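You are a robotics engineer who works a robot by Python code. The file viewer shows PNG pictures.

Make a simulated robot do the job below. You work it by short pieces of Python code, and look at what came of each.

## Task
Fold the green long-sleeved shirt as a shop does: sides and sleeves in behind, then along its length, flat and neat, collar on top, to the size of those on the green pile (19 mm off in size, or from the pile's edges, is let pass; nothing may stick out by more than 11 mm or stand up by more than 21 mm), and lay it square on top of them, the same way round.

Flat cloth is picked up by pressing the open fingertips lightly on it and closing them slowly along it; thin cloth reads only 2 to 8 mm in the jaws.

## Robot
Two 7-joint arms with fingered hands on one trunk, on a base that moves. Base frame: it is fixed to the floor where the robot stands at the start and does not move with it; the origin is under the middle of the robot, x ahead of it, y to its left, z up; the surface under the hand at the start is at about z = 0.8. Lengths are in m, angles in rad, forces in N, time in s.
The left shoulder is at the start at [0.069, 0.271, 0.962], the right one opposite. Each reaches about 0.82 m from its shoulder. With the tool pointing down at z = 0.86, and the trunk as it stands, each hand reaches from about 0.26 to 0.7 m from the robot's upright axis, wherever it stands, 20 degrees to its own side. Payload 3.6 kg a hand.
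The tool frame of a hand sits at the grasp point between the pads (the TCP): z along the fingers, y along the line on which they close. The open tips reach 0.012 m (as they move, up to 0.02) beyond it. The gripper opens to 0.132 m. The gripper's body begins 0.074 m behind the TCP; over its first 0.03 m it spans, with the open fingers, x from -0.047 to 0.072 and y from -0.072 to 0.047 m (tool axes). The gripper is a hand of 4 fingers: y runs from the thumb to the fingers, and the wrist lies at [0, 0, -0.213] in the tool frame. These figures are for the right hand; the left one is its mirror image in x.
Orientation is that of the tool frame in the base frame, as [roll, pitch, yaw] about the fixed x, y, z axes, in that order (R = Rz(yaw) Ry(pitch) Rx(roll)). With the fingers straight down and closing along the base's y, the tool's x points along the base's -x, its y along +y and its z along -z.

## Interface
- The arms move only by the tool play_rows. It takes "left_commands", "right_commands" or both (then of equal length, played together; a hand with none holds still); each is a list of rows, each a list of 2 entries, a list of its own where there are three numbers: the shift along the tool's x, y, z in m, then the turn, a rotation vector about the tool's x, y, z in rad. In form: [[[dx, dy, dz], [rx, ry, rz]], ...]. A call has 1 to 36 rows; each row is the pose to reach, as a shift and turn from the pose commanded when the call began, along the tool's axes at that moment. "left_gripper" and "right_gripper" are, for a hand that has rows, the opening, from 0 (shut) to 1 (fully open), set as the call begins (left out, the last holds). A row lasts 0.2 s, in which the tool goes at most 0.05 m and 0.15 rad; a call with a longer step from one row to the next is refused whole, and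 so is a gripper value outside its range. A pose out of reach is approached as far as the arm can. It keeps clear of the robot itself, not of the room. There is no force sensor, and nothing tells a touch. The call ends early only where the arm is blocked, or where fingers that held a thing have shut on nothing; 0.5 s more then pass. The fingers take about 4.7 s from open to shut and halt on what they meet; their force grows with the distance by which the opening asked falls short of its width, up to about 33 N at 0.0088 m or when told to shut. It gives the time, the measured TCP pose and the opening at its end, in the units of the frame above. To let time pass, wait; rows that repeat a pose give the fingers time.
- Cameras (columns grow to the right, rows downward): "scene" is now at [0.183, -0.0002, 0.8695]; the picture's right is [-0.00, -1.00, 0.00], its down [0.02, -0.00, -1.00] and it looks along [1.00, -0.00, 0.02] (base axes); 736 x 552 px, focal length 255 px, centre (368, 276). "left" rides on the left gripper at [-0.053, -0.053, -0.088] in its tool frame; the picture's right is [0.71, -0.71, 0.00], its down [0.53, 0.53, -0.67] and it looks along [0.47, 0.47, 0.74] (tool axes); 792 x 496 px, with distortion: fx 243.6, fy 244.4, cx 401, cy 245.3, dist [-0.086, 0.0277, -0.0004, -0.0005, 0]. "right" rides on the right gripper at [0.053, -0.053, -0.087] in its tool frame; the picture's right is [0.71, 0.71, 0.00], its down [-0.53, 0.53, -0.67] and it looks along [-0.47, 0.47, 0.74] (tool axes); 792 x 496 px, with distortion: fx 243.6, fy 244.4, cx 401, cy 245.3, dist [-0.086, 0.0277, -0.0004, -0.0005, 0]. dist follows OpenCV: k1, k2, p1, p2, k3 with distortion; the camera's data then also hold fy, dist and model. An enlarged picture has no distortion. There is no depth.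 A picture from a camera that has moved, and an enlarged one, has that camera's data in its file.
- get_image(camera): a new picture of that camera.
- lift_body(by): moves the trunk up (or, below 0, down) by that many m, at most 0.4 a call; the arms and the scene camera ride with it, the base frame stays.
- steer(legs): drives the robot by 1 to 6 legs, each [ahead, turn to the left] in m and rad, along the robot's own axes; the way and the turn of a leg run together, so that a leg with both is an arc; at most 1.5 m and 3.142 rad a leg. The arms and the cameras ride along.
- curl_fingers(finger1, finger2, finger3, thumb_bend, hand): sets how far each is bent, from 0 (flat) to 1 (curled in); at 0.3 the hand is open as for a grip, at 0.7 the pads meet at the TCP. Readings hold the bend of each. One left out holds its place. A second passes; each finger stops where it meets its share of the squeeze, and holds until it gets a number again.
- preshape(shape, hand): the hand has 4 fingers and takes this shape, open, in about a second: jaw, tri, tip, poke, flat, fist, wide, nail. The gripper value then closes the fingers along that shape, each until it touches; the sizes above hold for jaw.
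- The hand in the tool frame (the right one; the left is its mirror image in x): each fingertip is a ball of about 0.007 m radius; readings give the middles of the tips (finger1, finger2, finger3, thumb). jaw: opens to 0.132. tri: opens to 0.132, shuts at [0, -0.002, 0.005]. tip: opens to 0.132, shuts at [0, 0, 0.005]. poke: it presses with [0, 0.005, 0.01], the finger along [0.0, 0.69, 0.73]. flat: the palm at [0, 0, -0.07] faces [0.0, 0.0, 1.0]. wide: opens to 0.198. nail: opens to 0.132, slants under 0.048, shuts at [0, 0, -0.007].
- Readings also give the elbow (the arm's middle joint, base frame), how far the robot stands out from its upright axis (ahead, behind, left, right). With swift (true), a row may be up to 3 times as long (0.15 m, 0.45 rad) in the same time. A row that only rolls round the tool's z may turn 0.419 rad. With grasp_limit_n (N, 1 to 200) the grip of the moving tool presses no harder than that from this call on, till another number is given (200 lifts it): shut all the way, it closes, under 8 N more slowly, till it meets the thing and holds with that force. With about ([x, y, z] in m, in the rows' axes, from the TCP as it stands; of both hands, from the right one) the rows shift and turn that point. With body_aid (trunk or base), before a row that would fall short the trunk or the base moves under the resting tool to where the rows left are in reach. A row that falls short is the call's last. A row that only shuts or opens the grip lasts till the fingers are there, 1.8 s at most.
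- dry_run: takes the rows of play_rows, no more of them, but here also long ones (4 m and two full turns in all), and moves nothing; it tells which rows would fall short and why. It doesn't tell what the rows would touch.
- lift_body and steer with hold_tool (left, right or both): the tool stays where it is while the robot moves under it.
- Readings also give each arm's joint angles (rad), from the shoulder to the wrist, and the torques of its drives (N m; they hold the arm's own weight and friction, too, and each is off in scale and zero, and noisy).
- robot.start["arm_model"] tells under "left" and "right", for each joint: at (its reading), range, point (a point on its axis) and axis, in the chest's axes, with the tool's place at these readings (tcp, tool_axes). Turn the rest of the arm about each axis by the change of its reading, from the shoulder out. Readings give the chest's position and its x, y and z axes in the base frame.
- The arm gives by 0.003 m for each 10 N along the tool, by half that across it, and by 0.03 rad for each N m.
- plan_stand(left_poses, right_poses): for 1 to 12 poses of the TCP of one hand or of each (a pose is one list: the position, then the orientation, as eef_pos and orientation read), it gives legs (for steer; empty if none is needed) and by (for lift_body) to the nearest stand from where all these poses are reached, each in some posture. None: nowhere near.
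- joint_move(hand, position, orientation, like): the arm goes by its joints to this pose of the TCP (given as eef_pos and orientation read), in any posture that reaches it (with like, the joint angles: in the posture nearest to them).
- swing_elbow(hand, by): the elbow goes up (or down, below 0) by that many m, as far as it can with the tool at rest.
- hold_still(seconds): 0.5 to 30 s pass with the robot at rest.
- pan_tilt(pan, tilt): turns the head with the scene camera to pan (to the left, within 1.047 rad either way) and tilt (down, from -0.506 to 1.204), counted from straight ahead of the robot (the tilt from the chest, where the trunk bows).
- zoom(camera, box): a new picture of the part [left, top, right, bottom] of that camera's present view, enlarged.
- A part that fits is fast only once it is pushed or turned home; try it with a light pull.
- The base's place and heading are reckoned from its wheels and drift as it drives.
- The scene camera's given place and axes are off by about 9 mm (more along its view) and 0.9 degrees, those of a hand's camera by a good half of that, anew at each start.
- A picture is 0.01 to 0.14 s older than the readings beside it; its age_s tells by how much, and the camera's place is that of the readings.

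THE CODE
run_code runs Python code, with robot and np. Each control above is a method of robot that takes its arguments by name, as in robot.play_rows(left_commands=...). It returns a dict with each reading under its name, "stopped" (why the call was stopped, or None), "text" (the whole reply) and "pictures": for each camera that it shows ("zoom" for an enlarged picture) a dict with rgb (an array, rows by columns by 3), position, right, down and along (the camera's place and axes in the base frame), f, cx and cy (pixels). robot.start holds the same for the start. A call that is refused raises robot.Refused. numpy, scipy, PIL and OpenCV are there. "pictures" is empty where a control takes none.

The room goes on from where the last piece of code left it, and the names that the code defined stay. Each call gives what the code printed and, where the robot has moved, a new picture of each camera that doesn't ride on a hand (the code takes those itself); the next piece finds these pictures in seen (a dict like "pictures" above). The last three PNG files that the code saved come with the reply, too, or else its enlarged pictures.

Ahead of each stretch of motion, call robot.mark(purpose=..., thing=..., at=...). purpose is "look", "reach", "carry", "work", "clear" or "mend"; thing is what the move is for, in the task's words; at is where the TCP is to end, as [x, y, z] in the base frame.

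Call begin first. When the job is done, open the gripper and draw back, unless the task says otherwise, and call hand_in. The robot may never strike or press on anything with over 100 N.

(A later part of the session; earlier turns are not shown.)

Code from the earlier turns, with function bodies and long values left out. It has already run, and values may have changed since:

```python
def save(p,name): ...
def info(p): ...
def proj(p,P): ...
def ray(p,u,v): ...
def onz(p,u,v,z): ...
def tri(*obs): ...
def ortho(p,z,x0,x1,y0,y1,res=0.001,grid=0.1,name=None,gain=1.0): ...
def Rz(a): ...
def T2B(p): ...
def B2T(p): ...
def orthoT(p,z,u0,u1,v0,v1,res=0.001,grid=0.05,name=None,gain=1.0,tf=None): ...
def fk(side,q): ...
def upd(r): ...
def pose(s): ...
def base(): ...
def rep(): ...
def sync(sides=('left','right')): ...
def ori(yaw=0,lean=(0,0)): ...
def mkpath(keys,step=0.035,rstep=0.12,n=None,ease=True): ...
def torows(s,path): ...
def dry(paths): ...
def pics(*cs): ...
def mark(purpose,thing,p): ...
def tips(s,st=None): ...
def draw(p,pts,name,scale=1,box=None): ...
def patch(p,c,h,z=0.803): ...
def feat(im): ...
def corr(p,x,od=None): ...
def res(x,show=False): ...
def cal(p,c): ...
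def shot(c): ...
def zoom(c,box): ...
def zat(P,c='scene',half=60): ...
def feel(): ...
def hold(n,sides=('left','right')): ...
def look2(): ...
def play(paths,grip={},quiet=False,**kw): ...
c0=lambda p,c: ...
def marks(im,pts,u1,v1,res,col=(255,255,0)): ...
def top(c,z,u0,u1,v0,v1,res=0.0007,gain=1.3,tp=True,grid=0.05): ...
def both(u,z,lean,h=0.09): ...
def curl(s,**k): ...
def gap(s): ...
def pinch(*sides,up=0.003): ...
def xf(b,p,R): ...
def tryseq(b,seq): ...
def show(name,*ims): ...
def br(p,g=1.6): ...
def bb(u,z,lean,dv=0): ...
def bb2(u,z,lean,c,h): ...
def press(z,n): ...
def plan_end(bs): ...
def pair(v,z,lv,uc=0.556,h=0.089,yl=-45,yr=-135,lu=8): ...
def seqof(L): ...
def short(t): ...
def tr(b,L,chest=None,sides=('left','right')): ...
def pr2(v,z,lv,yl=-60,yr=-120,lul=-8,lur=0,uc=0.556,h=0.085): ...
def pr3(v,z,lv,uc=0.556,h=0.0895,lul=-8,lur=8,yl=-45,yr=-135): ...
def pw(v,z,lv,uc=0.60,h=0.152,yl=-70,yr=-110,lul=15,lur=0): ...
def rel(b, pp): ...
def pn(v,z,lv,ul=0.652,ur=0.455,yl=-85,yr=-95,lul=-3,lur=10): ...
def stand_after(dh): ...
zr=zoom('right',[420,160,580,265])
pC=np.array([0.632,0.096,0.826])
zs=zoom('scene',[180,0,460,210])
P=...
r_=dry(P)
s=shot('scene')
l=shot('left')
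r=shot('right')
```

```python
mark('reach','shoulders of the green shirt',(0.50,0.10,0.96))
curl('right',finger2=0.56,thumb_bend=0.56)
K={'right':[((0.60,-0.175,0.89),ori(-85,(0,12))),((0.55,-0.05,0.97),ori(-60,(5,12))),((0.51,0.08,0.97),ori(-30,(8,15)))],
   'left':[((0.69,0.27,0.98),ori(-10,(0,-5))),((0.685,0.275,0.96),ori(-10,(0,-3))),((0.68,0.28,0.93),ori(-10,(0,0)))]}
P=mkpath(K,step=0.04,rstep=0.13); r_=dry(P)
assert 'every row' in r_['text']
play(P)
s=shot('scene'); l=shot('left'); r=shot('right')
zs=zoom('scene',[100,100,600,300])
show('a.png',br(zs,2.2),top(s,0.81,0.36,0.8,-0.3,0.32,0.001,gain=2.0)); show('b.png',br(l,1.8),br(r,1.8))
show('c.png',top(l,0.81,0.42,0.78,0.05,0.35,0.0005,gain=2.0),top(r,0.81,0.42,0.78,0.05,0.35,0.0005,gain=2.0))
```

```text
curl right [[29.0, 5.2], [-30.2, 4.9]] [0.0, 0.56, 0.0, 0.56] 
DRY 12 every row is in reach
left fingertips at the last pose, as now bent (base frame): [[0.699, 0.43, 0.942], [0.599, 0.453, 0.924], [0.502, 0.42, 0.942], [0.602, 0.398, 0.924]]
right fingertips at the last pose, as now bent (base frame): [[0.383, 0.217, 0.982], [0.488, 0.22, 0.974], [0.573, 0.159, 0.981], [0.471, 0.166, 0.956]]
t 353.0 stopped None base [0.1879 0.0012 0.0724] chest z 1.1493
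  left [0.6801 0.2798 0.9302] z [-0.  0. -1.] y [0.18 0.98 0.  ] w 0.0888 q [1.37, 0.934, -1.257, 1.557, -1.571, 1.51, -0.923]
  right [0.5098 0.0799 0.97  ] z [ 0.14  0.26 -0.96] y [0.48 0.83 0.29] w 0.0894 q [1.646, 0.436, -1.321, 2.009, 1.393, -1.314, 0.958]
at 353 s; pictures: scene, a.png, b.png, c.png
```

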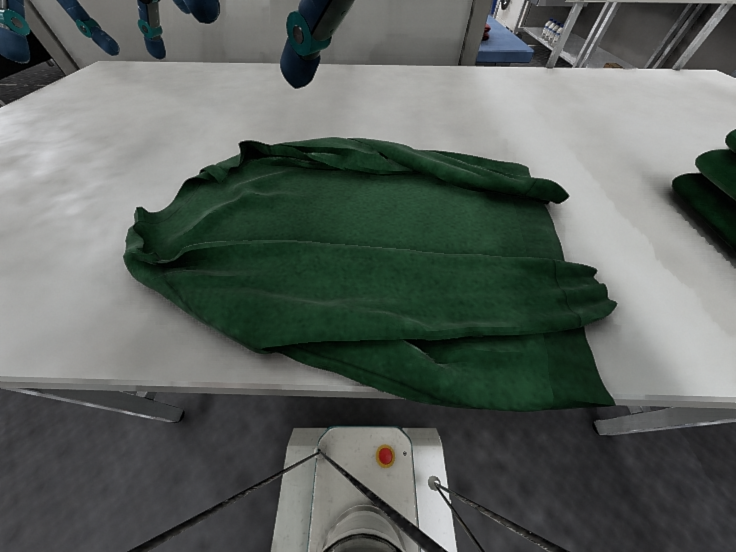

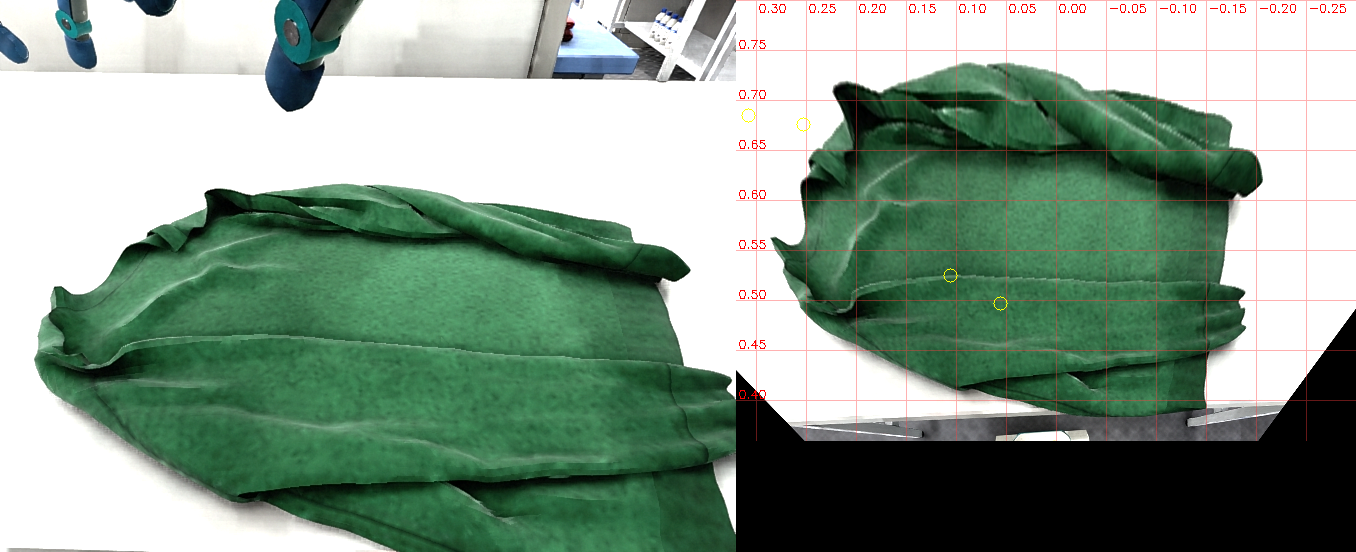

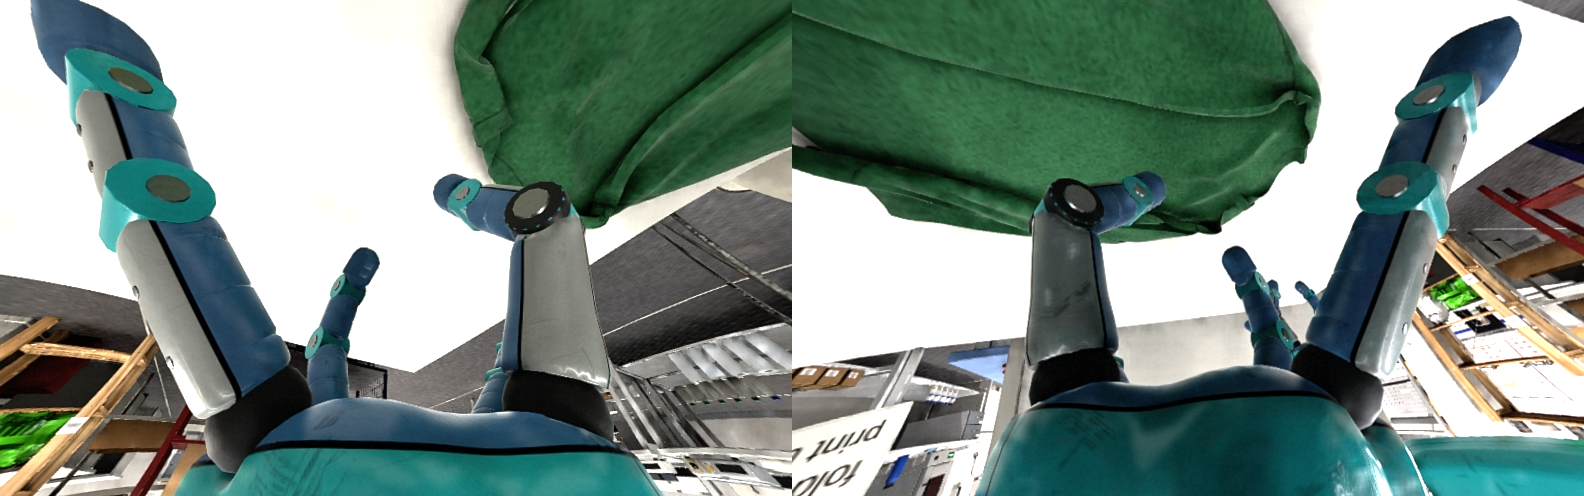

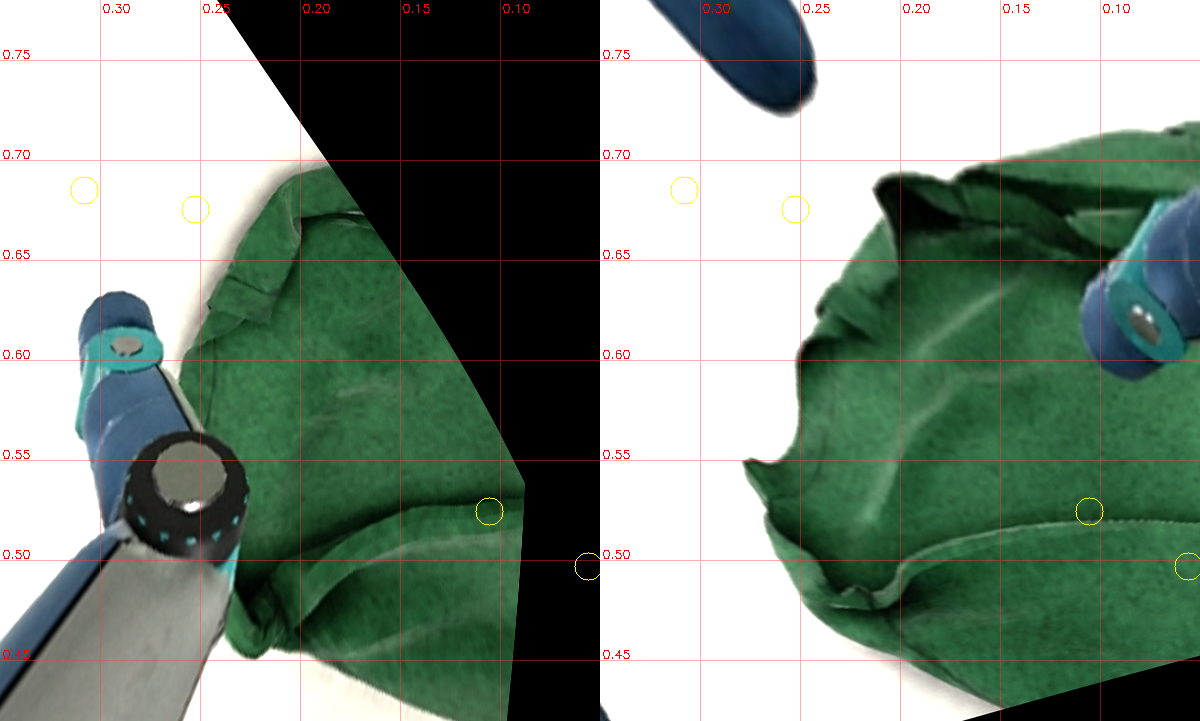

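```python
zr=zoom('right',[400,50,560,250]); zl=zoom('left',[430,0,660,240]); zs=zoom('scene',[105,125,285,295])
show('a.png',br(zr,2.2),br(zl,2.2)); show('b.png',br(zs,2.4))
print(zr['rgb'].shape,zl['rgb'].shape)
```

```text
(498, 792, 3) (498, 792, 3)
at 353 s; pictures: a.png, b.png
```

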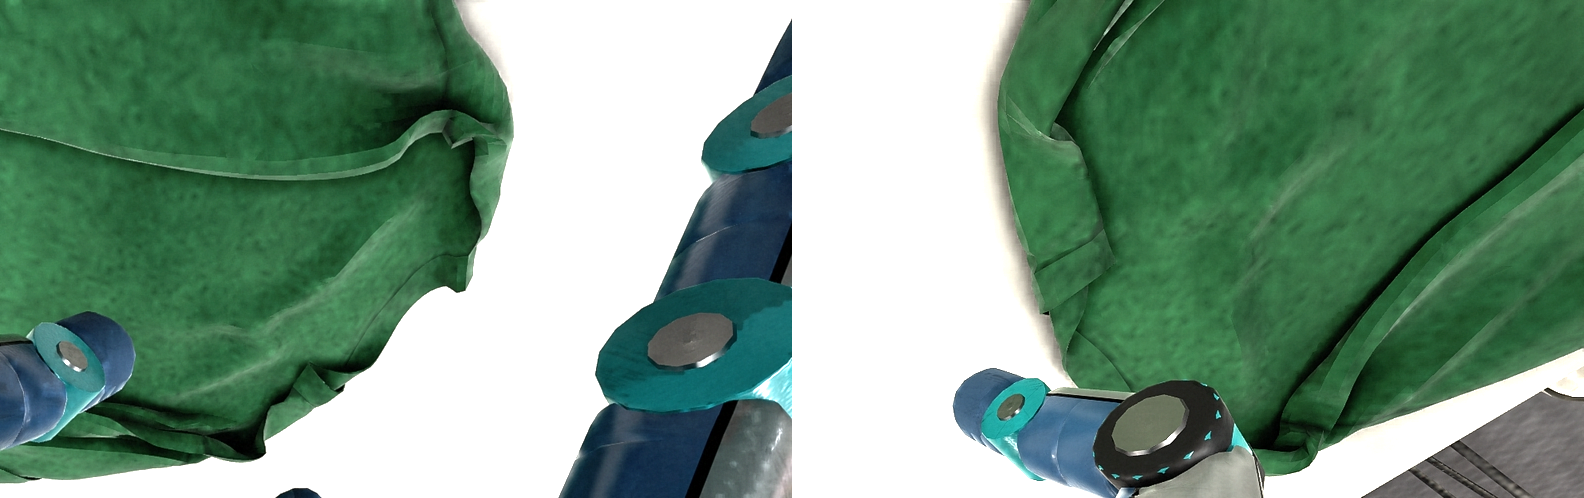

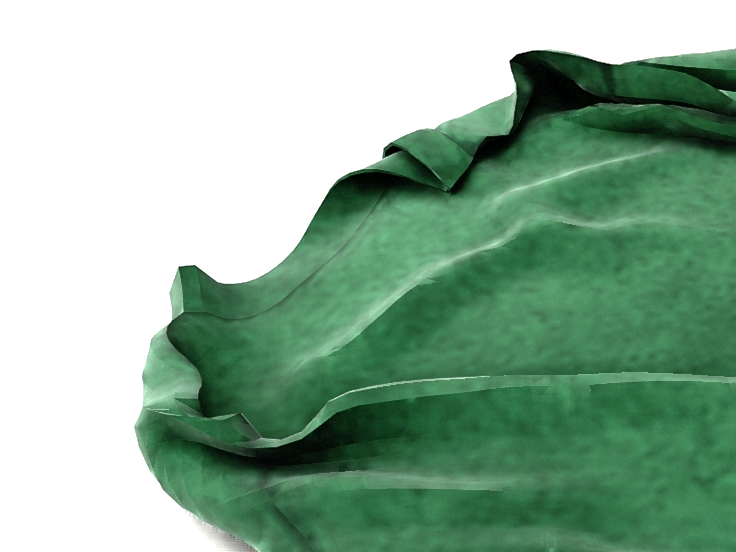

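```python
def T3(*o):
    X,e=tri(*o); return B2T(X).round(4),e
print('neck R tip',T3((zs,187,266),(zr,466,290)))
print('R wall bend',T3((zs,168,328),(zr,481,237)))
print('R wall low',T3((zs,200,395),(zr,474,180)))
print('R pucker',T3((zs,238,415),(zr,452,147)))
print('neck L tip',T3((zs,450,191),(zr,309,365),(zl,1112-792,268)))
print('L peak',T3((zs,514,57),(zr,263,458),(zl,1050-792,135)))
print('L edge',T3((zs,510,135),(zr,272,408),(zl,1088-792,185)))
```

```text
neck R tip (array([0.5393, 0.2559, 0.831 ]), [0.0024, 0.0024])
R wall bend (array([0.5143, 0.2466, 0.8292]), [0.0017, 0.0017])
R wall low (array([0.4948, 0.2301, 0.8231]), [0.0019, 0.0019])
R pucker (array([0.4836, 0.207 , 0.8292]), [0.001, 0.001])
neck L tip (array([0.6155, 0.2166, 0.8049]), [0.0028, 0.0017, 0.0018])
L peak (array([0.6741, 0.2033, 0.827 ]), [0.0025, 0.0015, 0.0017])
L edge (array([0.6476, 0.2036, 0.8092]), [0.0032, 0.0018, 0.0019])
at 353 s; pictures: none, as the robot has not moved
```

```python
gL=np.array([0.662,0.217,0.8135]); gR=np.array([0.498,0.237,0.8145])
pin=((gL,ori(-60,(0,0))),(gR,ori(45,(3,7))))
def pq(v,z,lv,uc=0.58,h=0.097,lul=-3,lur=8):
    return ([uc+h,v,z],ori(-60,(lul,lv))),([uc-h,v,z],ori(45,(lur,lv)))
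def turned(pp,b_from,b_to):
    M=Rz(np.radians(b_to[2]-b_from[2])); return tuple((M@(np.array(p)-[b_from[0],b_from[1],0])+[b_to[0],b_to[1],0],M@R) for p,R in pp)
for dh in (10,14,18):
    b1=stand_after(dh); b2=[0.20,0.03,-33]
    st=pq(-0.245,1.30,-15,lul=5)
    up=(( gL+[0,0,0.1],pin[0][1]),(gR+[0,0,0.1],pin[1][1]))
    print(np.round(b1,3),tr(b1,[up,pin,up,turned(st,b2,b1)]))
for ch in (None,1.2):
    print(ch,'lay1',tr(b2,[st,pq(-0.22,1.22,-15,lul=5),pq(-0.12,1.12,-10),pq(-0.02,1.02,3)],ch))
    for hd in (3,8): print(ch,hd,'lay2',tr([0.2,0.0,hd],[pq(-0.02,1.02,3),pq(0.09,0.92,8),pq(0.2,0.82,8)],ch))
```

```text
[ 0.195 -0.006 14.146] OK
[ 0.196 -0.008 18.146] OK
[ 0.197 -0.011 22.146] OK
None lay1 OK
None 3 lay2 r[3] e robot's body 0.037/0.0
None 8 lay2 OK
1.2 lay1 OK
1.2 3 lay2 r[3] e robot's body 0.045/0.0
1.2 8 lay2 OK
at 353 s; pictures: scene
```

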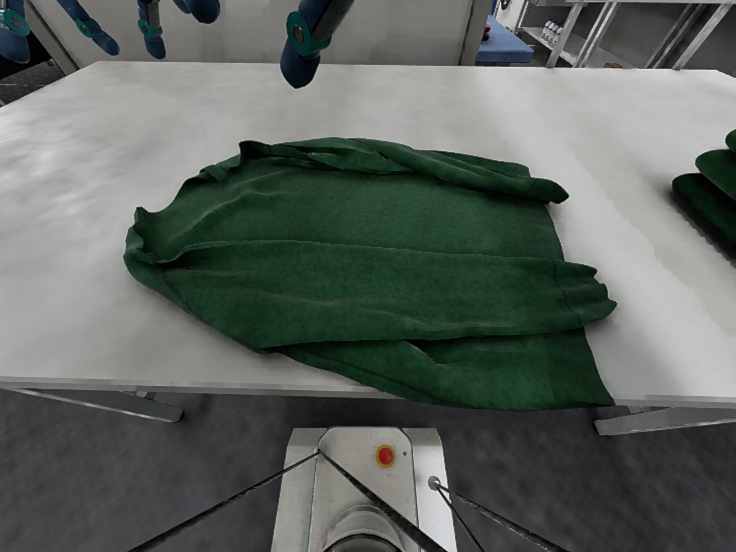

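```python
mark('reach','shoulders of the green shirt',gR)
r_=upd(robot.steer(legs=[[0,np.radians(10)]])); sync(); print(base())
P=mkpath({'left':[(gL+[0,0.005,0.06],pin[0][1])],'right':[(gR+[0,0,0.06],pin[1][1])]},step=0.04,rstep=0.14); r_=dry(P)
assert 'every row' in r_['text']
play(P)
curl('left',finger2=0.6,thumb_bend=0.6); curl('right',finger2=0.61,thumb_bend=0.61)
s=shot('scene'); l=shot('left'); r=shot('right')
show('c.png',top(l,0.812,0.44,0.74,0.13,0.33,0.0004,gain=2.0,grid=0.02),top(r,0.82,0.44,0.74,0.13,0.33,0.0004,gain=2.0,grid=0.02),top(s,0.82,0.44,0.74,0.13,0.33,0.0004,gain=2.0,grid=0.02))
show('b.png',br(l,1.8),br(r,1.8))
```

```text
[ 0.1865 -0.0019  0.2494]
DRY 10 every row is in reach
left fingertips at the last pose, as now bent (base frame): [[0.663, 0.292, 0.886], [0.616, 0.383, 0.868], [0.528, 0.436, 0.886], [0.575, 0.345, 0.868]]
right fingertips at the last pose, as now bent (base frame): [[0.38, 0.258, 0.874], [0.408, 0.358, 0.871], [0.484, 0.424, 0.899], [0.458, 0.327, 0.868]]
t 356.8 stopped None base [ 0.1864 -0.0019  0.2494] chest z 1.1494
  left [0.6616 0.2217 0.8735] z [-0.  0. -1.] y [ 0.87  0.5  -0.  ] w 0.0888 q [1.403, 0.545, -1.339, 1.337, -1.655, 1.442, -1.801]
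  right [0.4974 0.2373 0.8749] z [ 0.05  0.12 -0.99] y [-0.71  0.7   0.05] w 0.0894 q [1.642, -0.026, -1.471, 1.293, 1.477, -1.265, -0.457]
 curl left [[23.6, 5.5], [-24.0, 5.3]] [0.0, 0.6, 0.0, 0.6] 
 curl right [[21.6, 4.3], [-22.3, 4.9]] [0.0, 0.61, 0.0, 0.61]
at 359 s; pictures: scene, c.png, b.png
```

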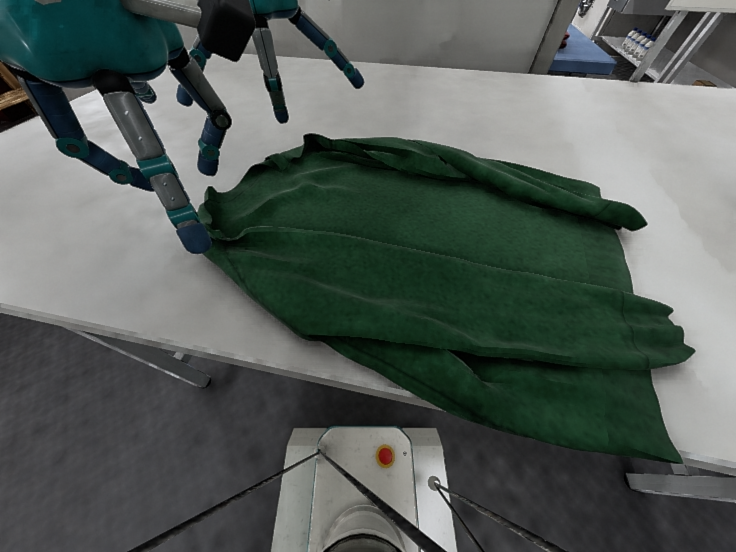

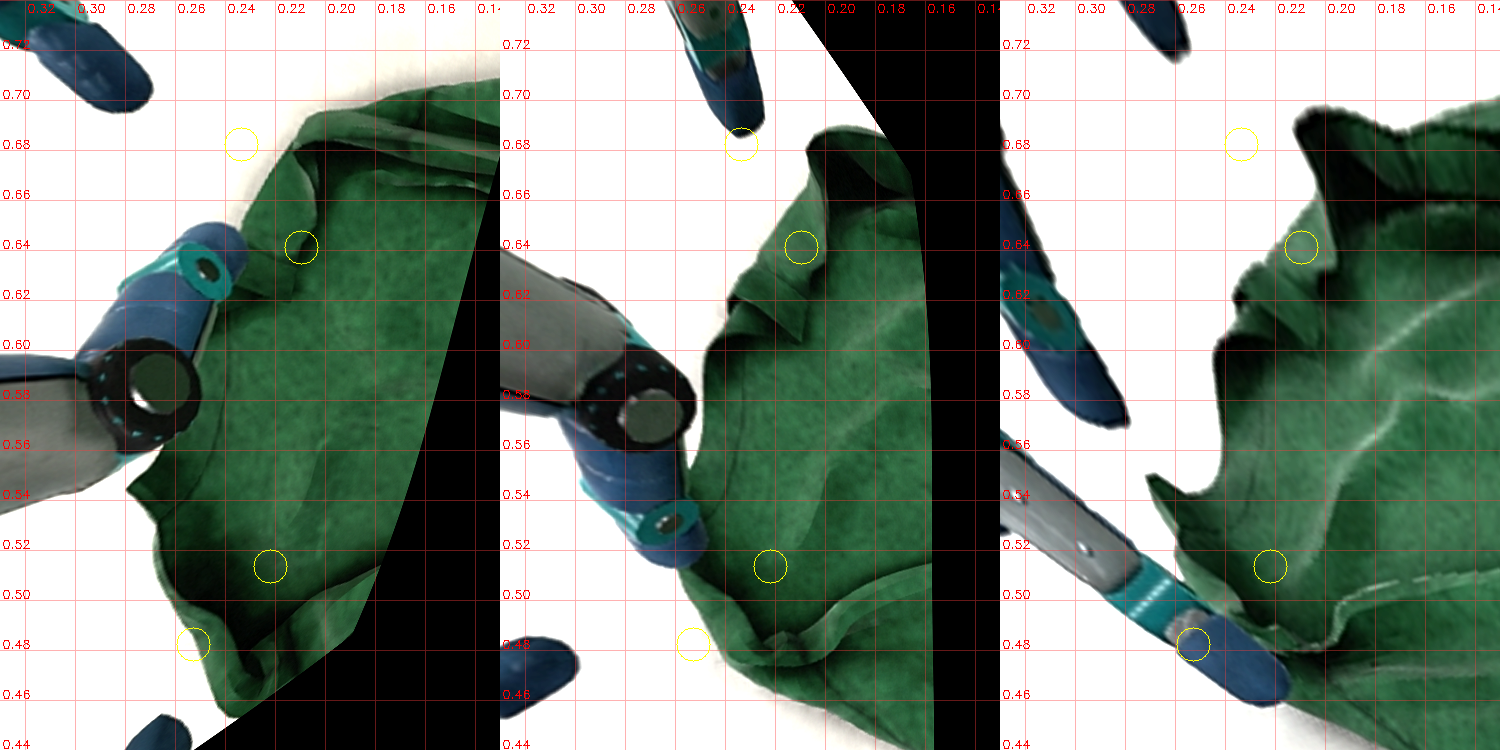

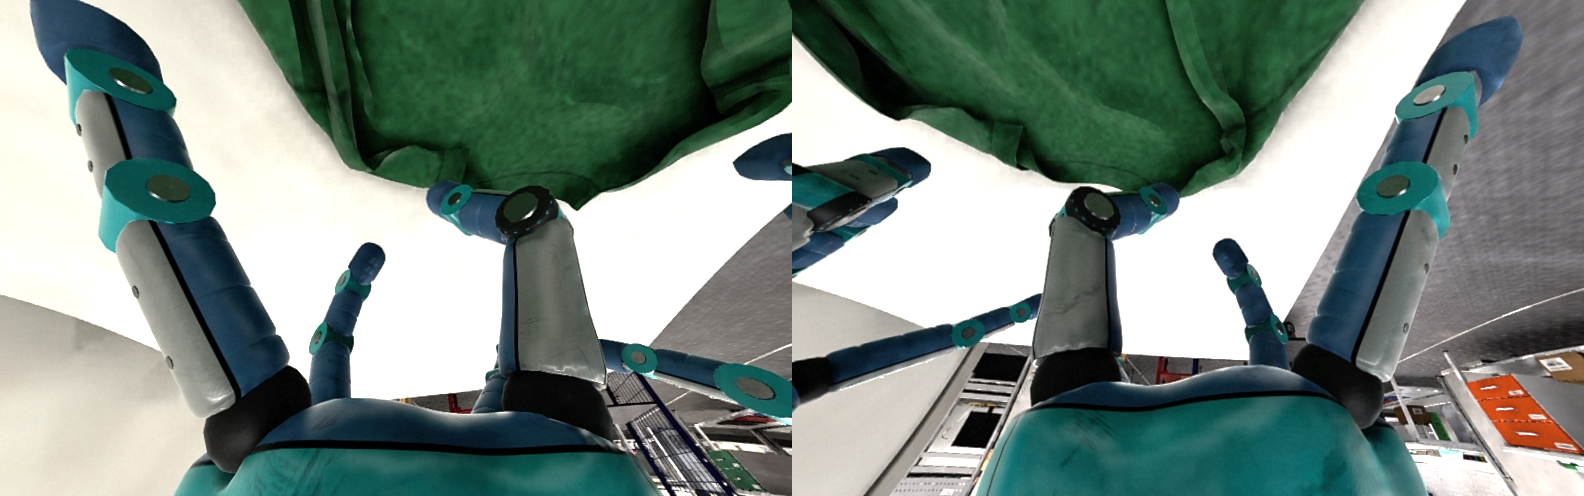

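```python
gL=np.array([0.667,0.209,0.814]); gR=np.array([0.498,0.238,0.8145])
play(mkpath({'left':[(gL,pin[0][1])],'right':[(gR,pin[1][1])]},n=4),quiet=True); feel()
pinch('left','right')
mark('mend','green shirt',(0.50,0.2,0.93))
play(mkpath({'left':[([0.68,0.18,0.93],ori(-55,(0,0)))],'right':[([0.50,0.20,0.93],ori(50,(3,7)))]},step=0.025))
print(gap('left'),gap('right'))
s=shot('scene'); l=shot('left'); r=shot('right')
show('a.png',br(s,2.2)); show('b.png',br(l,1.8),br(r,1.8))
```

```text
left cmd [0.667 0.209 0.814] err [-0.5 -0.6  1.8] tips [[23.6, 5.5], [-21.5, 5.3]] w 0.0874 tq [13.7, 3.74, 4.88, 0.56]
  right cmd [0.498  0.238  0.8145] err [-0.2  0.3 -0.1] tips [[21.6, 4.3], [-22.3, 4.9]] w 0.0874 tq [16.39, 2.57, 4.0, 0.21]
 curl left [[11.1, 3.1], [-3.7, 2.5]] [0.0, 0.69, 0.0, 0.68] 
 curl right [[11.1, 3.1], [-1.3, 2.8]] [0.0, 0.69, 0.0, 0.71] 
gaps [np.float64(0.0148), np.float64(0.0124)]
t 363.9 stopped None base [ 0.1864 -0.0019  0.2494] chest z 1.1491
  left [0.68   0.1796 0.9305] z [-0.  0. -1.] y [0.82 0.57 0.  ] w 0.0845 q [1.524, 0.443, -1.293, 1.218, -1.59, 1.532, -1.709]
  right [0.5001 0.2003 0.9303] z [ 0.05  0.12 -0.99] y [-0.77  0.64  0.04] w 0.0845 q [1.611, 0.117, -1.307, 1.522, 1.431, -1.442, -0.476]
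0.014100354605470034 0.010800925886237716
at 364 s; pictures: scene, a.png, b.png
```

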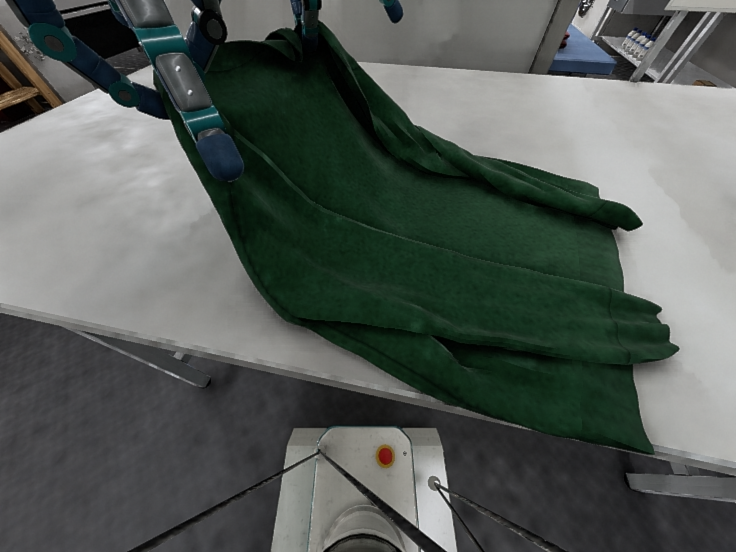

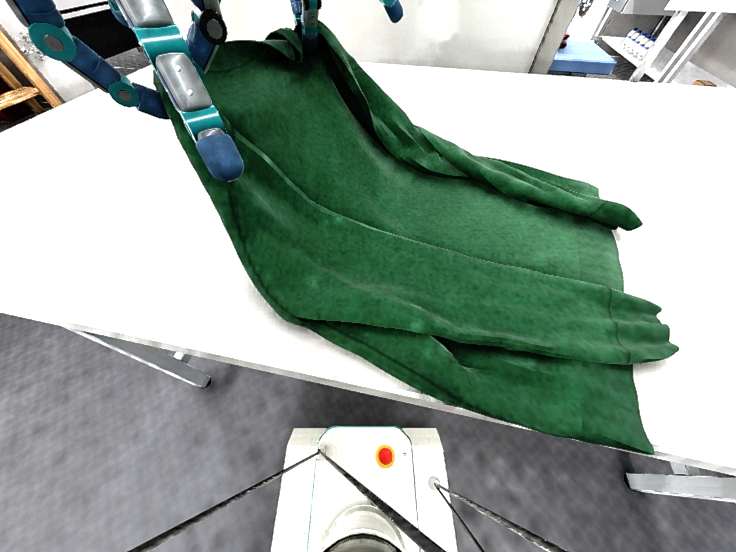

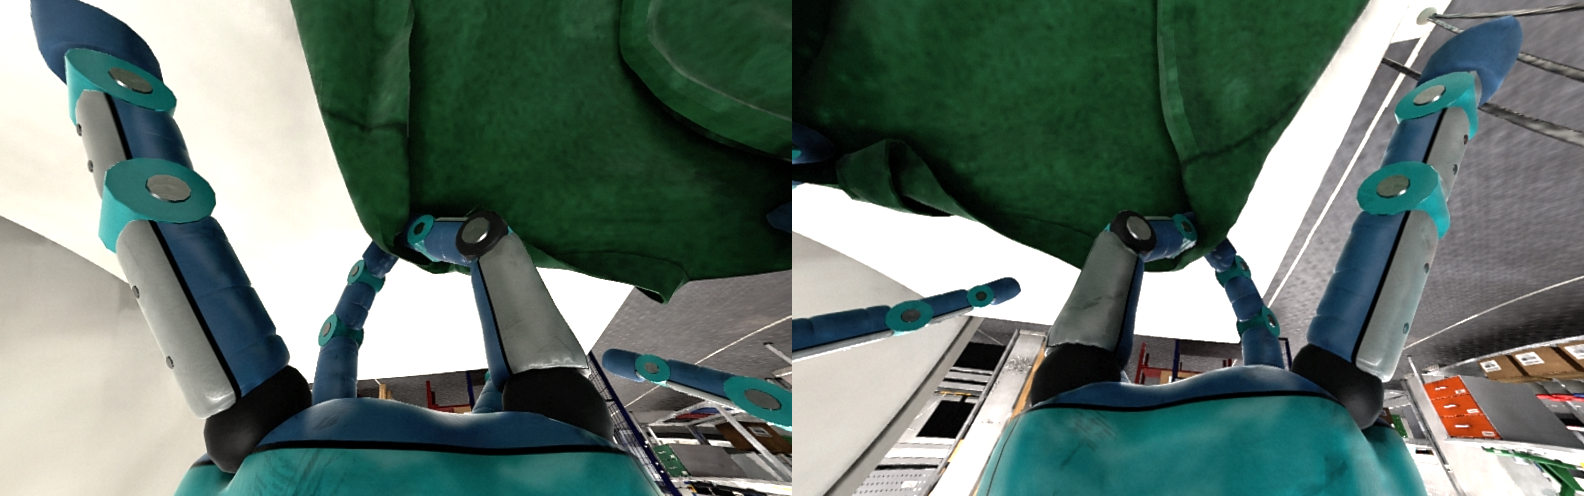

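```python
def pq(v,z,lvl,lvr=None,uc=0.583,h=0.0925,lul=-3,lur=8):
    lvr=lvl if lvr is None else lvr
    return ([uc+h,v,z],ori(-55,(lul,lvl))),([uc-h,v,z],ori(50,(lur,lvr)))
mid=pq(0.02,1.04,-8,8,lur=10)
for dh in (0,-15,-30,-40,-47): 
    b=stand_after(dh); print(dh,tr(b,[mid]))
b=stand_after(-47); print(b,tr(b,[mid,pq(-0.1,1.15,-12,-5),pq(-0.245,1.30,-15,lul=5)]))
P=mkpath(seqof([pq(0.11,0.99,-3,8),mid]),step=0.025); r_=dry(P)
```

```text
0 OK
-15 OK
-30 OK
-40 OK
-47 OK
[np.float64(0.19749537733660844), np.float64(0.02953986962230566), np.float64(-32.71225114106397)] OK
DRY 10 every row is in reach
left fingertips at the last pose, as now bent (base frame): [[0.728, 0.107, 1.061], [0.66, 0.177, 1.036], [0.581, 0.237, 1.044], [0.652, 0.168, 1.039]]
right fingertips at the last pose, as now bent (base frame): [[0.428, 0.041, 1.03], [0.465, 0.134, 1.036], [0.515, 0.213, 1.073], [0.476, 0.128, 1.038]]
at 366 s; pictures: scene
```

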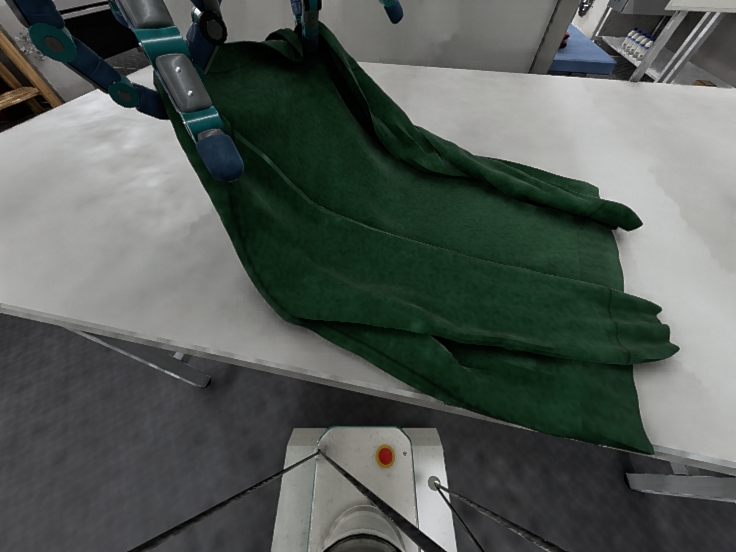

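```python
mark('mend','green shirt',(0.49,-0.245,1.30))
play(P,quiet=True)
r_=upd(robot.steer(legs=[[0,np.radians(-47)]],hold_tool='both')); print(r_['stopped']); sync(); rep(); print(gap('left'),gap('right'))
L=[pq(-0.06,1.16,-10,0),pq(-0.13,1.29,-12,-8,lul=3),pq(-0.235,1.305,-15,lul=5)]
P=mkpath(seqof(L),step=0.025); r_=dry(P)
assert 'every row' in r_['text']
play(P); print(gap('left'),gap('right'))
upd(robot.pan_tilt(pan=0,tilt=0.3))
s=shot('scene'); l=shot('left'); r=shot('right')
show('a.png',br(s,2.2)); show('b.png',br(l,1.8),br(r,1.8))
```

```text
None
t 374.2 stopped None base [ 0.2005  0.0285 -0.4256] chest z 1.1442
  left [0.6722 0.015  1.0403] z [-0.06 -0.14 -0.99] y [ 0.82  0.55 -0.13] w 0.0845 q [1.471, 1.04, -1.056, 1.869, -1.351, 1.593, -0.953]
  right [0.4874 0.017  1.0402] z [ 0.18  0.14 -0.97] y [-0.76  0.65 -0.04] w 0.0845 q [1.791, 0.222, -1.119, 1.871, 1.578, -1.517, -0.831]
0.014201760454253549 0.010800925886237716
DRY 18 left hand would fall short: row 16, 17, 18 (row 16: the arm would meet the robot's body; short by 0.019 m and 0.017 rad; the last pose is in reach with the trunk moved by 0.2 m; with body_aid the robot looks for a place from which the rows are in reach)
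left fingertips at the last pose, as now bent (base frame): [[0.78, -0.138, 1.343], [0.718, -0.071, 1.302], [0.638, -0.013, 1.291], [0.708, -0.081, 1.304]]
right fingertips at the last pose, as now bent (base frame): [[0.482, -0.204, 1.327], [0.522, -0.116, 1.299], [0.574, -0.03, 1.306], [0.532, -0.121, 1.304]]
Traceback (most recent call last):
  File "code119", line 6, in <module>
    assert 'every row' in r_['text']
           ^^^^^^^^^^^^^^^^^^^^^^^^^
AssertionError
at 374 s; pictures: scene
```

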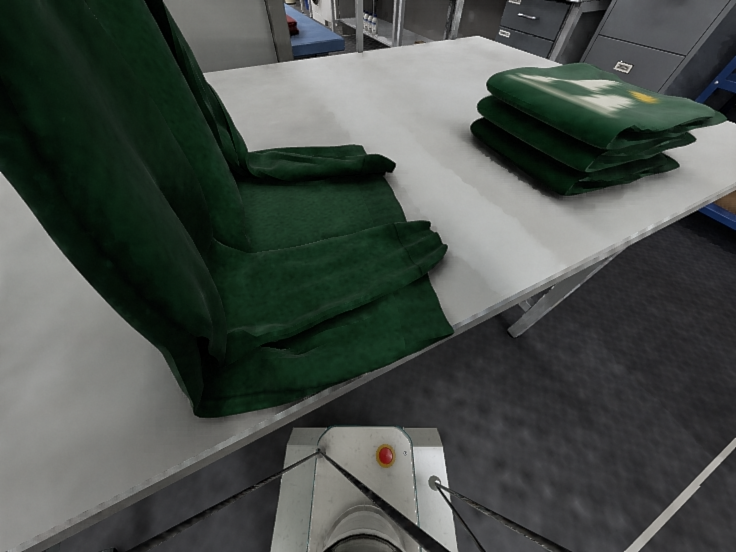

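```python
for v,lv,lul,z in ((-0.225,-22,5,1.30),(-0.225,-25,10,1.30),(-0.21,-20,5,1.30),(-0.235,-28,8,1.30)):
    L=[pq(-0.06,1.16,-10,0),pq(-0.13,1.29,-14,-8,lul=3),pq(v,z,lv,-15,lul=lul),pq(v+0.02,1.22,lv,-15,lul=lul)]
    b=base(); print(v,lv,tr([b[0],b[1],np.degrees(b[2])],L))
```

```text
-0.225 -22 OK
-0.225 -25 OK
-0.21 -20 OK
-0.235 -28 OK
at 377 s; pictures: scene
```

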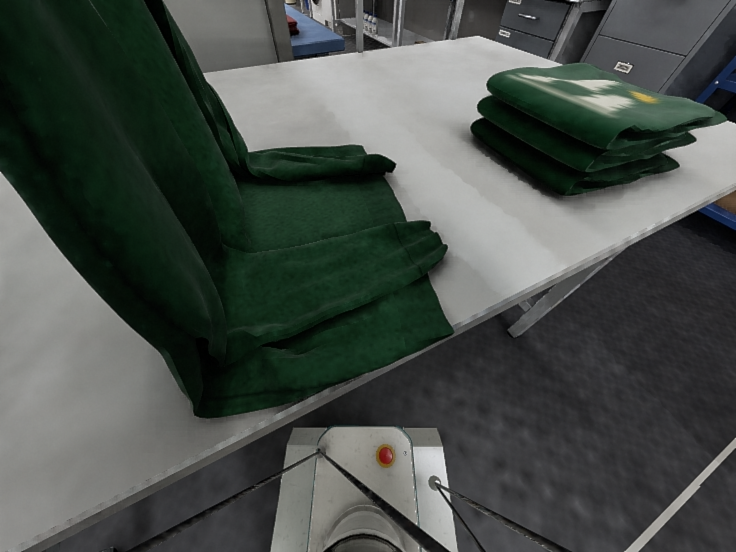

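```python
L=[pq(-0.06,1.16,-10,0),pq(-0.13,1.29,-15,-8,lul=3),pq(-0.235,1.305,-26,-15,lul=8)]
P=mkpath(seqof(L),step=0.025); r_=dry(P)
assert 'every row' in r_['text']
play(P); print(gap('left'),gap('right'))
upd(robot.pan_tilt(pan=0,tilt=0.3))
s=shot('scene'); l=shot('left'); r=shot('right')
show('a.png',br(s,2.2)); show('b.png',br(l,1.8),br(r,1.8))
```

```text
DRY 18 every row is in reach
left fingertips at the last pose, as now bent (base frame): [[0.776, -0.131, 1.359], [0.718, -0.072, 1.301], [0.64, -0.017, 1.273], [0.708, -0.082, 1.304]]
right fingertips at the last pose, as now bent (base frame): [[0.482, -0.204, 1.327], [0.522, -0.116, 1.299], [0.574, -0.03, 1.306], [0.532, -0.121, 1.304]]
t 380.8 stopped None base [ 0.2006  0.0284 -0.4266] chest z 1.1439
  left [ 0.6747 -0.2354  1.3051] z [ 0.14 -0.44 -0.89] y [ 0.83  0.54 -0.14] w 0.0845 q [2.187, 0.318, -1.091, 0.579, -1.354, 1.625, -1.243]
  right [ 0.49   -0.2351  1.305 ] z [ 0.14 -0.26 -0.96] y [-0.75  0.61 -0.27] w 0.0845 q [2.515, 0.85, -1.573, 1.511, 2.211, -1.84, -1.723]
0.014201760454253549 0.010800925886237716
at 382 s; pictures: scene, a.png, b.png
```

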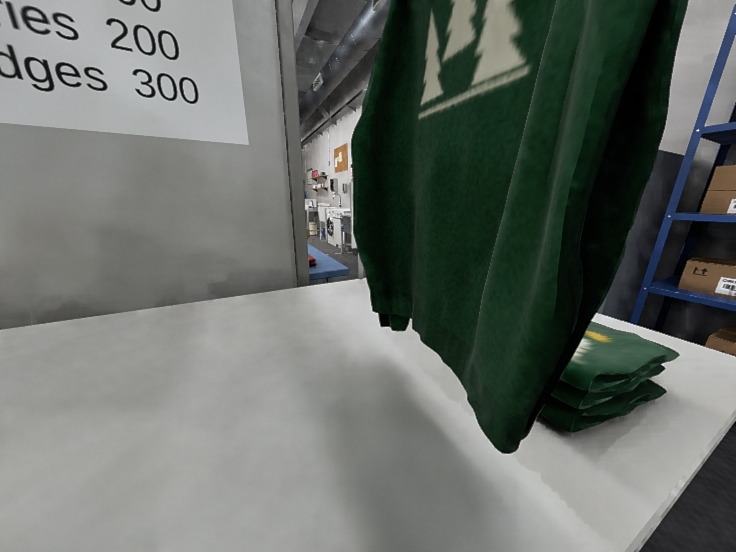

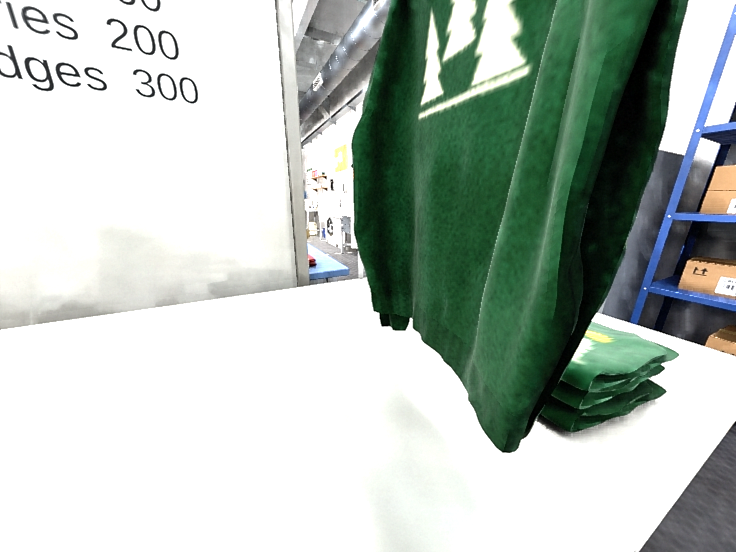

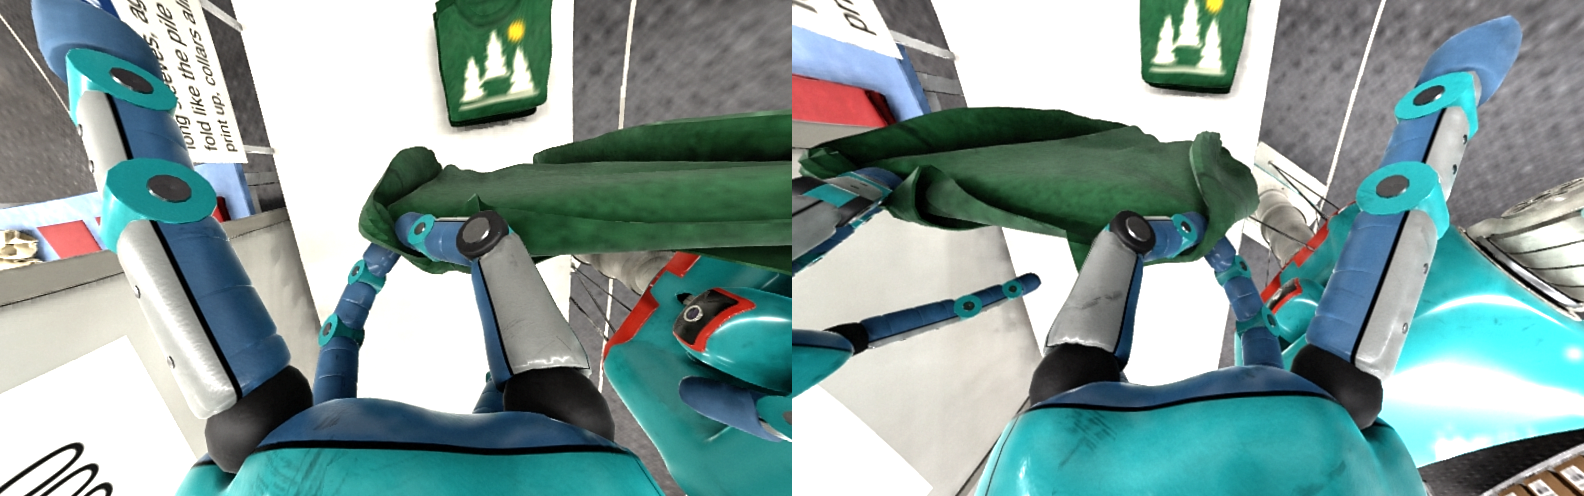

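```python
s=shot('scene')
for nm,px in {'far hem corner':(373,310),'far cuff':(392,328),'hem':(413,328),'hem mid':(450,367),'hem ridge':(468,392),'near corner':(505,452),'near corner2':(522,443)}.items():
    print(nm,[B2T(onz(s,*px,z)).round(3).tolist() for z in (0.85,0.87)])
zl=zoom('left',[330,110,590,290]); zr=zoom('right',[250,90,510,280]); zs=zoom('scene',[340,250,620,460])
show('a.png',br(zs,2.6)); show('b.png',br(zl,1.8),br(zr,1.8))
```

```text
far hem corner [[0.788, -0.257, 0.85], [0.748, -0.238, 0.87]]
far cuff [[0.709, -0.254, 0.85], [0.677, -0.235, 0.87]]
hem [[0.694, -0.287, 0.85], [0.663, -0.265, 0.87]]
hem mid [[0.586, -0.271, 0.85], [0.565, -0.25, 0.87]]
hem ridge [[0.542, -0.258, 0.85], [0.526, -0.239, 0.87]]
near corner [[0.475, -0.233, 0.85], [0.465, -0.216, 0.87]]
near corner2 [[0.474, -0.254, 0.85], [0.464, -0.235, 0.87]]
at 385 s; pictures: a.png, b.png
```

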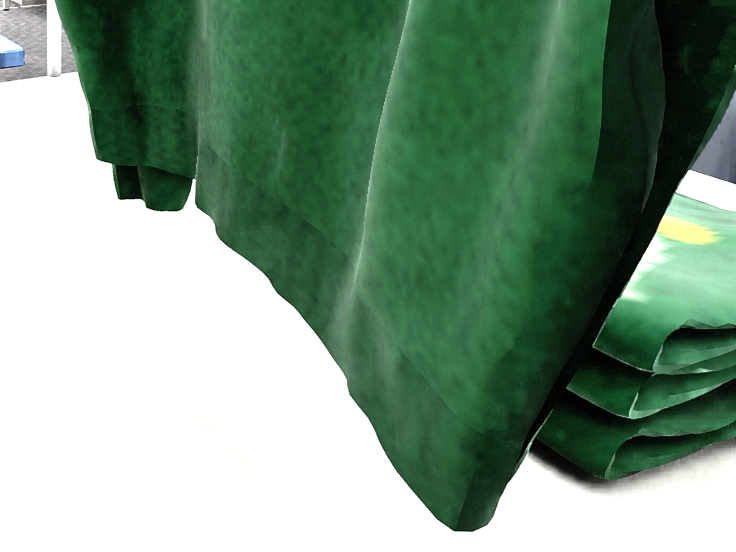

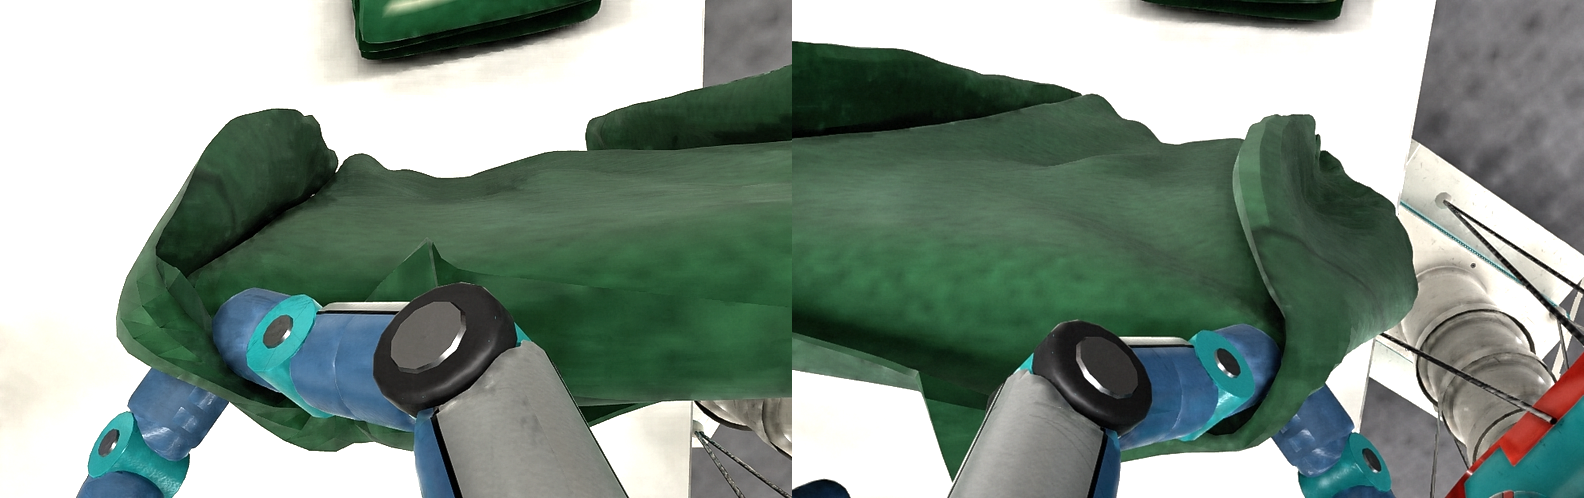

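```python
mark('mend','green shirt',(0.49,0.205,0.822))
L=[pq(-0.232,1.255,-26,-15,lul=8),pq(-0.19,1.20,-22,-12,lul=5),pq(-0.09,1.105,-14,-3),pq(0.02,1.005,-8,8,lur=10)]
P=mkpath(seqof(L),step=0.025); r_=dry(P)
assert 'every row' in r_['text']
play(P,quiet=True)
rs=upd(robot.steer(legs=[[0,np.radians(36)]],hold_tool='both')); print(rs['text'][:300]); sync(); rep(); print(gap('left'),gap('right'))
upd(robot.pan_tilt(pan=0,tilt=0.95))
L=[pq(0.11,0.92,0,8),pq(0.205,0.822,0,8,lur=5)]
P=mkpath(seqof(L),step=0.025); r_=dry(P)
```

```text
DRY 18 every row is in reach
left fingertips at the last pose, as now bent (base frame): [[0.728, 0.107, 1.026], [0.66, 0.177, 1.001], [0.581, 0.237, 1.009], [0.651, 0.167, 1.004]]
right fingertips at the last pose, as now bent (base frame): [[0.428, 0.041, 0.995], [0.465, 0.134, 1.001], [0.515, 0.213, 1.038], [0.475, 0.129, 1.003]]
time: 395.0
left_eef_pos: [0.6476, 0.1718, 1.0054]
left_orientation: [-3.018, 0.082, 2.423]
left_grip_width: 0.0845
left_shape: fingers
left_bend: [0.0, 0.69, 0.0, 0.68]
left_fingertips: [[-0.0996, -0.0008, -0.0125], [-0.0003, 0.0104, 0.0025], [0.0976, -0.0003, -0.0127], [-0.0001, -0.0038, 0.0024]]

t 395.0 stopped None base [ 0.1984 -0.0048  0.2124] chest z 1.1451
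  left [0.6696 0.0226 1.0054] z [-0.05 -0.14 -0.99] y [ 0.81  0.57 -0.12] w 0.0845 q [1.707, 0.241, -1.222, 1.107, -1.396, 1.557, -1.515]
  right [0.4848 0.0213 1.0049] z [ 0.17  0.14 -0.97] y [-0.77  0.64 -0.04] w 0.0845 q [2.395, 0.609, -1.862, 2.299, 1.801, -0.775, -0.248]
0.014201760454253549 0.010800925886237716
DRY 12 every row is in reach
left fingertips at the last pose, as now bent (base frame): [[0.687, 0.285, 0.831], [0.619, 0.358, 0.818], [0.54, 0.417, 0.837], [0.61, 0.348, 0.82]]
right fingertips at the last pose, as now bent (base frame): [[0.387, 0.22, 0.818], [0.423, 0.314, 0.819], [0.476, 0.394, 0.85], [0.434, 0.309, 0.82]]
at 396 s; pictures: scene
```

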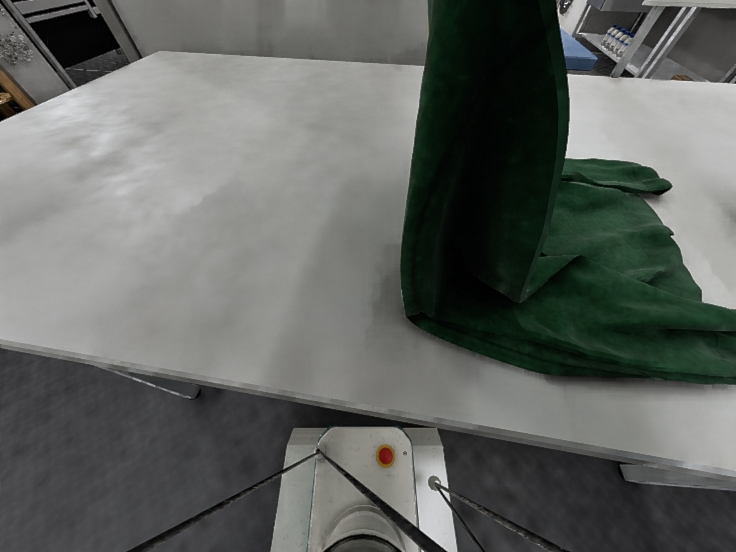

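```python
L=[pq(0.12,0.925,-5,5),pq(0.225,0.823,-5,5,lur=5,lul=0)]
P=mkpath(seqof(L),step=0.025); r_=dry(P)
assert 'every row' in r_['text']
play(P)
s=shot('scene'); l=shot('left'); r=shot('right')
show('a.png',br(s,2.2),top(s,0.808,0.36,0.8,-0.35,0.32,0.001,gain=2.0)); show('b.png',br(l,1.8),br(r,1.8))
```

```text
DRY 13 right hand would fall short: row 12, 13 (row 12: the arm would meet the robot's body; short by 0.008 m and 0.0 rad; the last pose is in reach with the trunk moved by -0.35 m; with body_aid the robot looks for a place from which the rows are in reach)
left fingertips at the last pose, as now bent (base frame): [[0.681, 0.305, 0.842], [0.615, 0.377, 0.819], [0.535, 0.437, 0.828], [0.605, 0.367, 0.821]]
right fingertips at the last pose, as now bent (base frame): [[0.382, 0.24, 0.823], [0.419, 0.334, 0.82], [0.471, 0.415, 0.847], [0.43, 0.328, 0.821]]
Traceback (most recent call last):
  File "code124", line 3, in <module>
    assert 'every row' in r_['text']
           ^^^^^^^^^^^^^^^^^^^^^^^^^
AssertionError
at 397 s; pictures: scene
```

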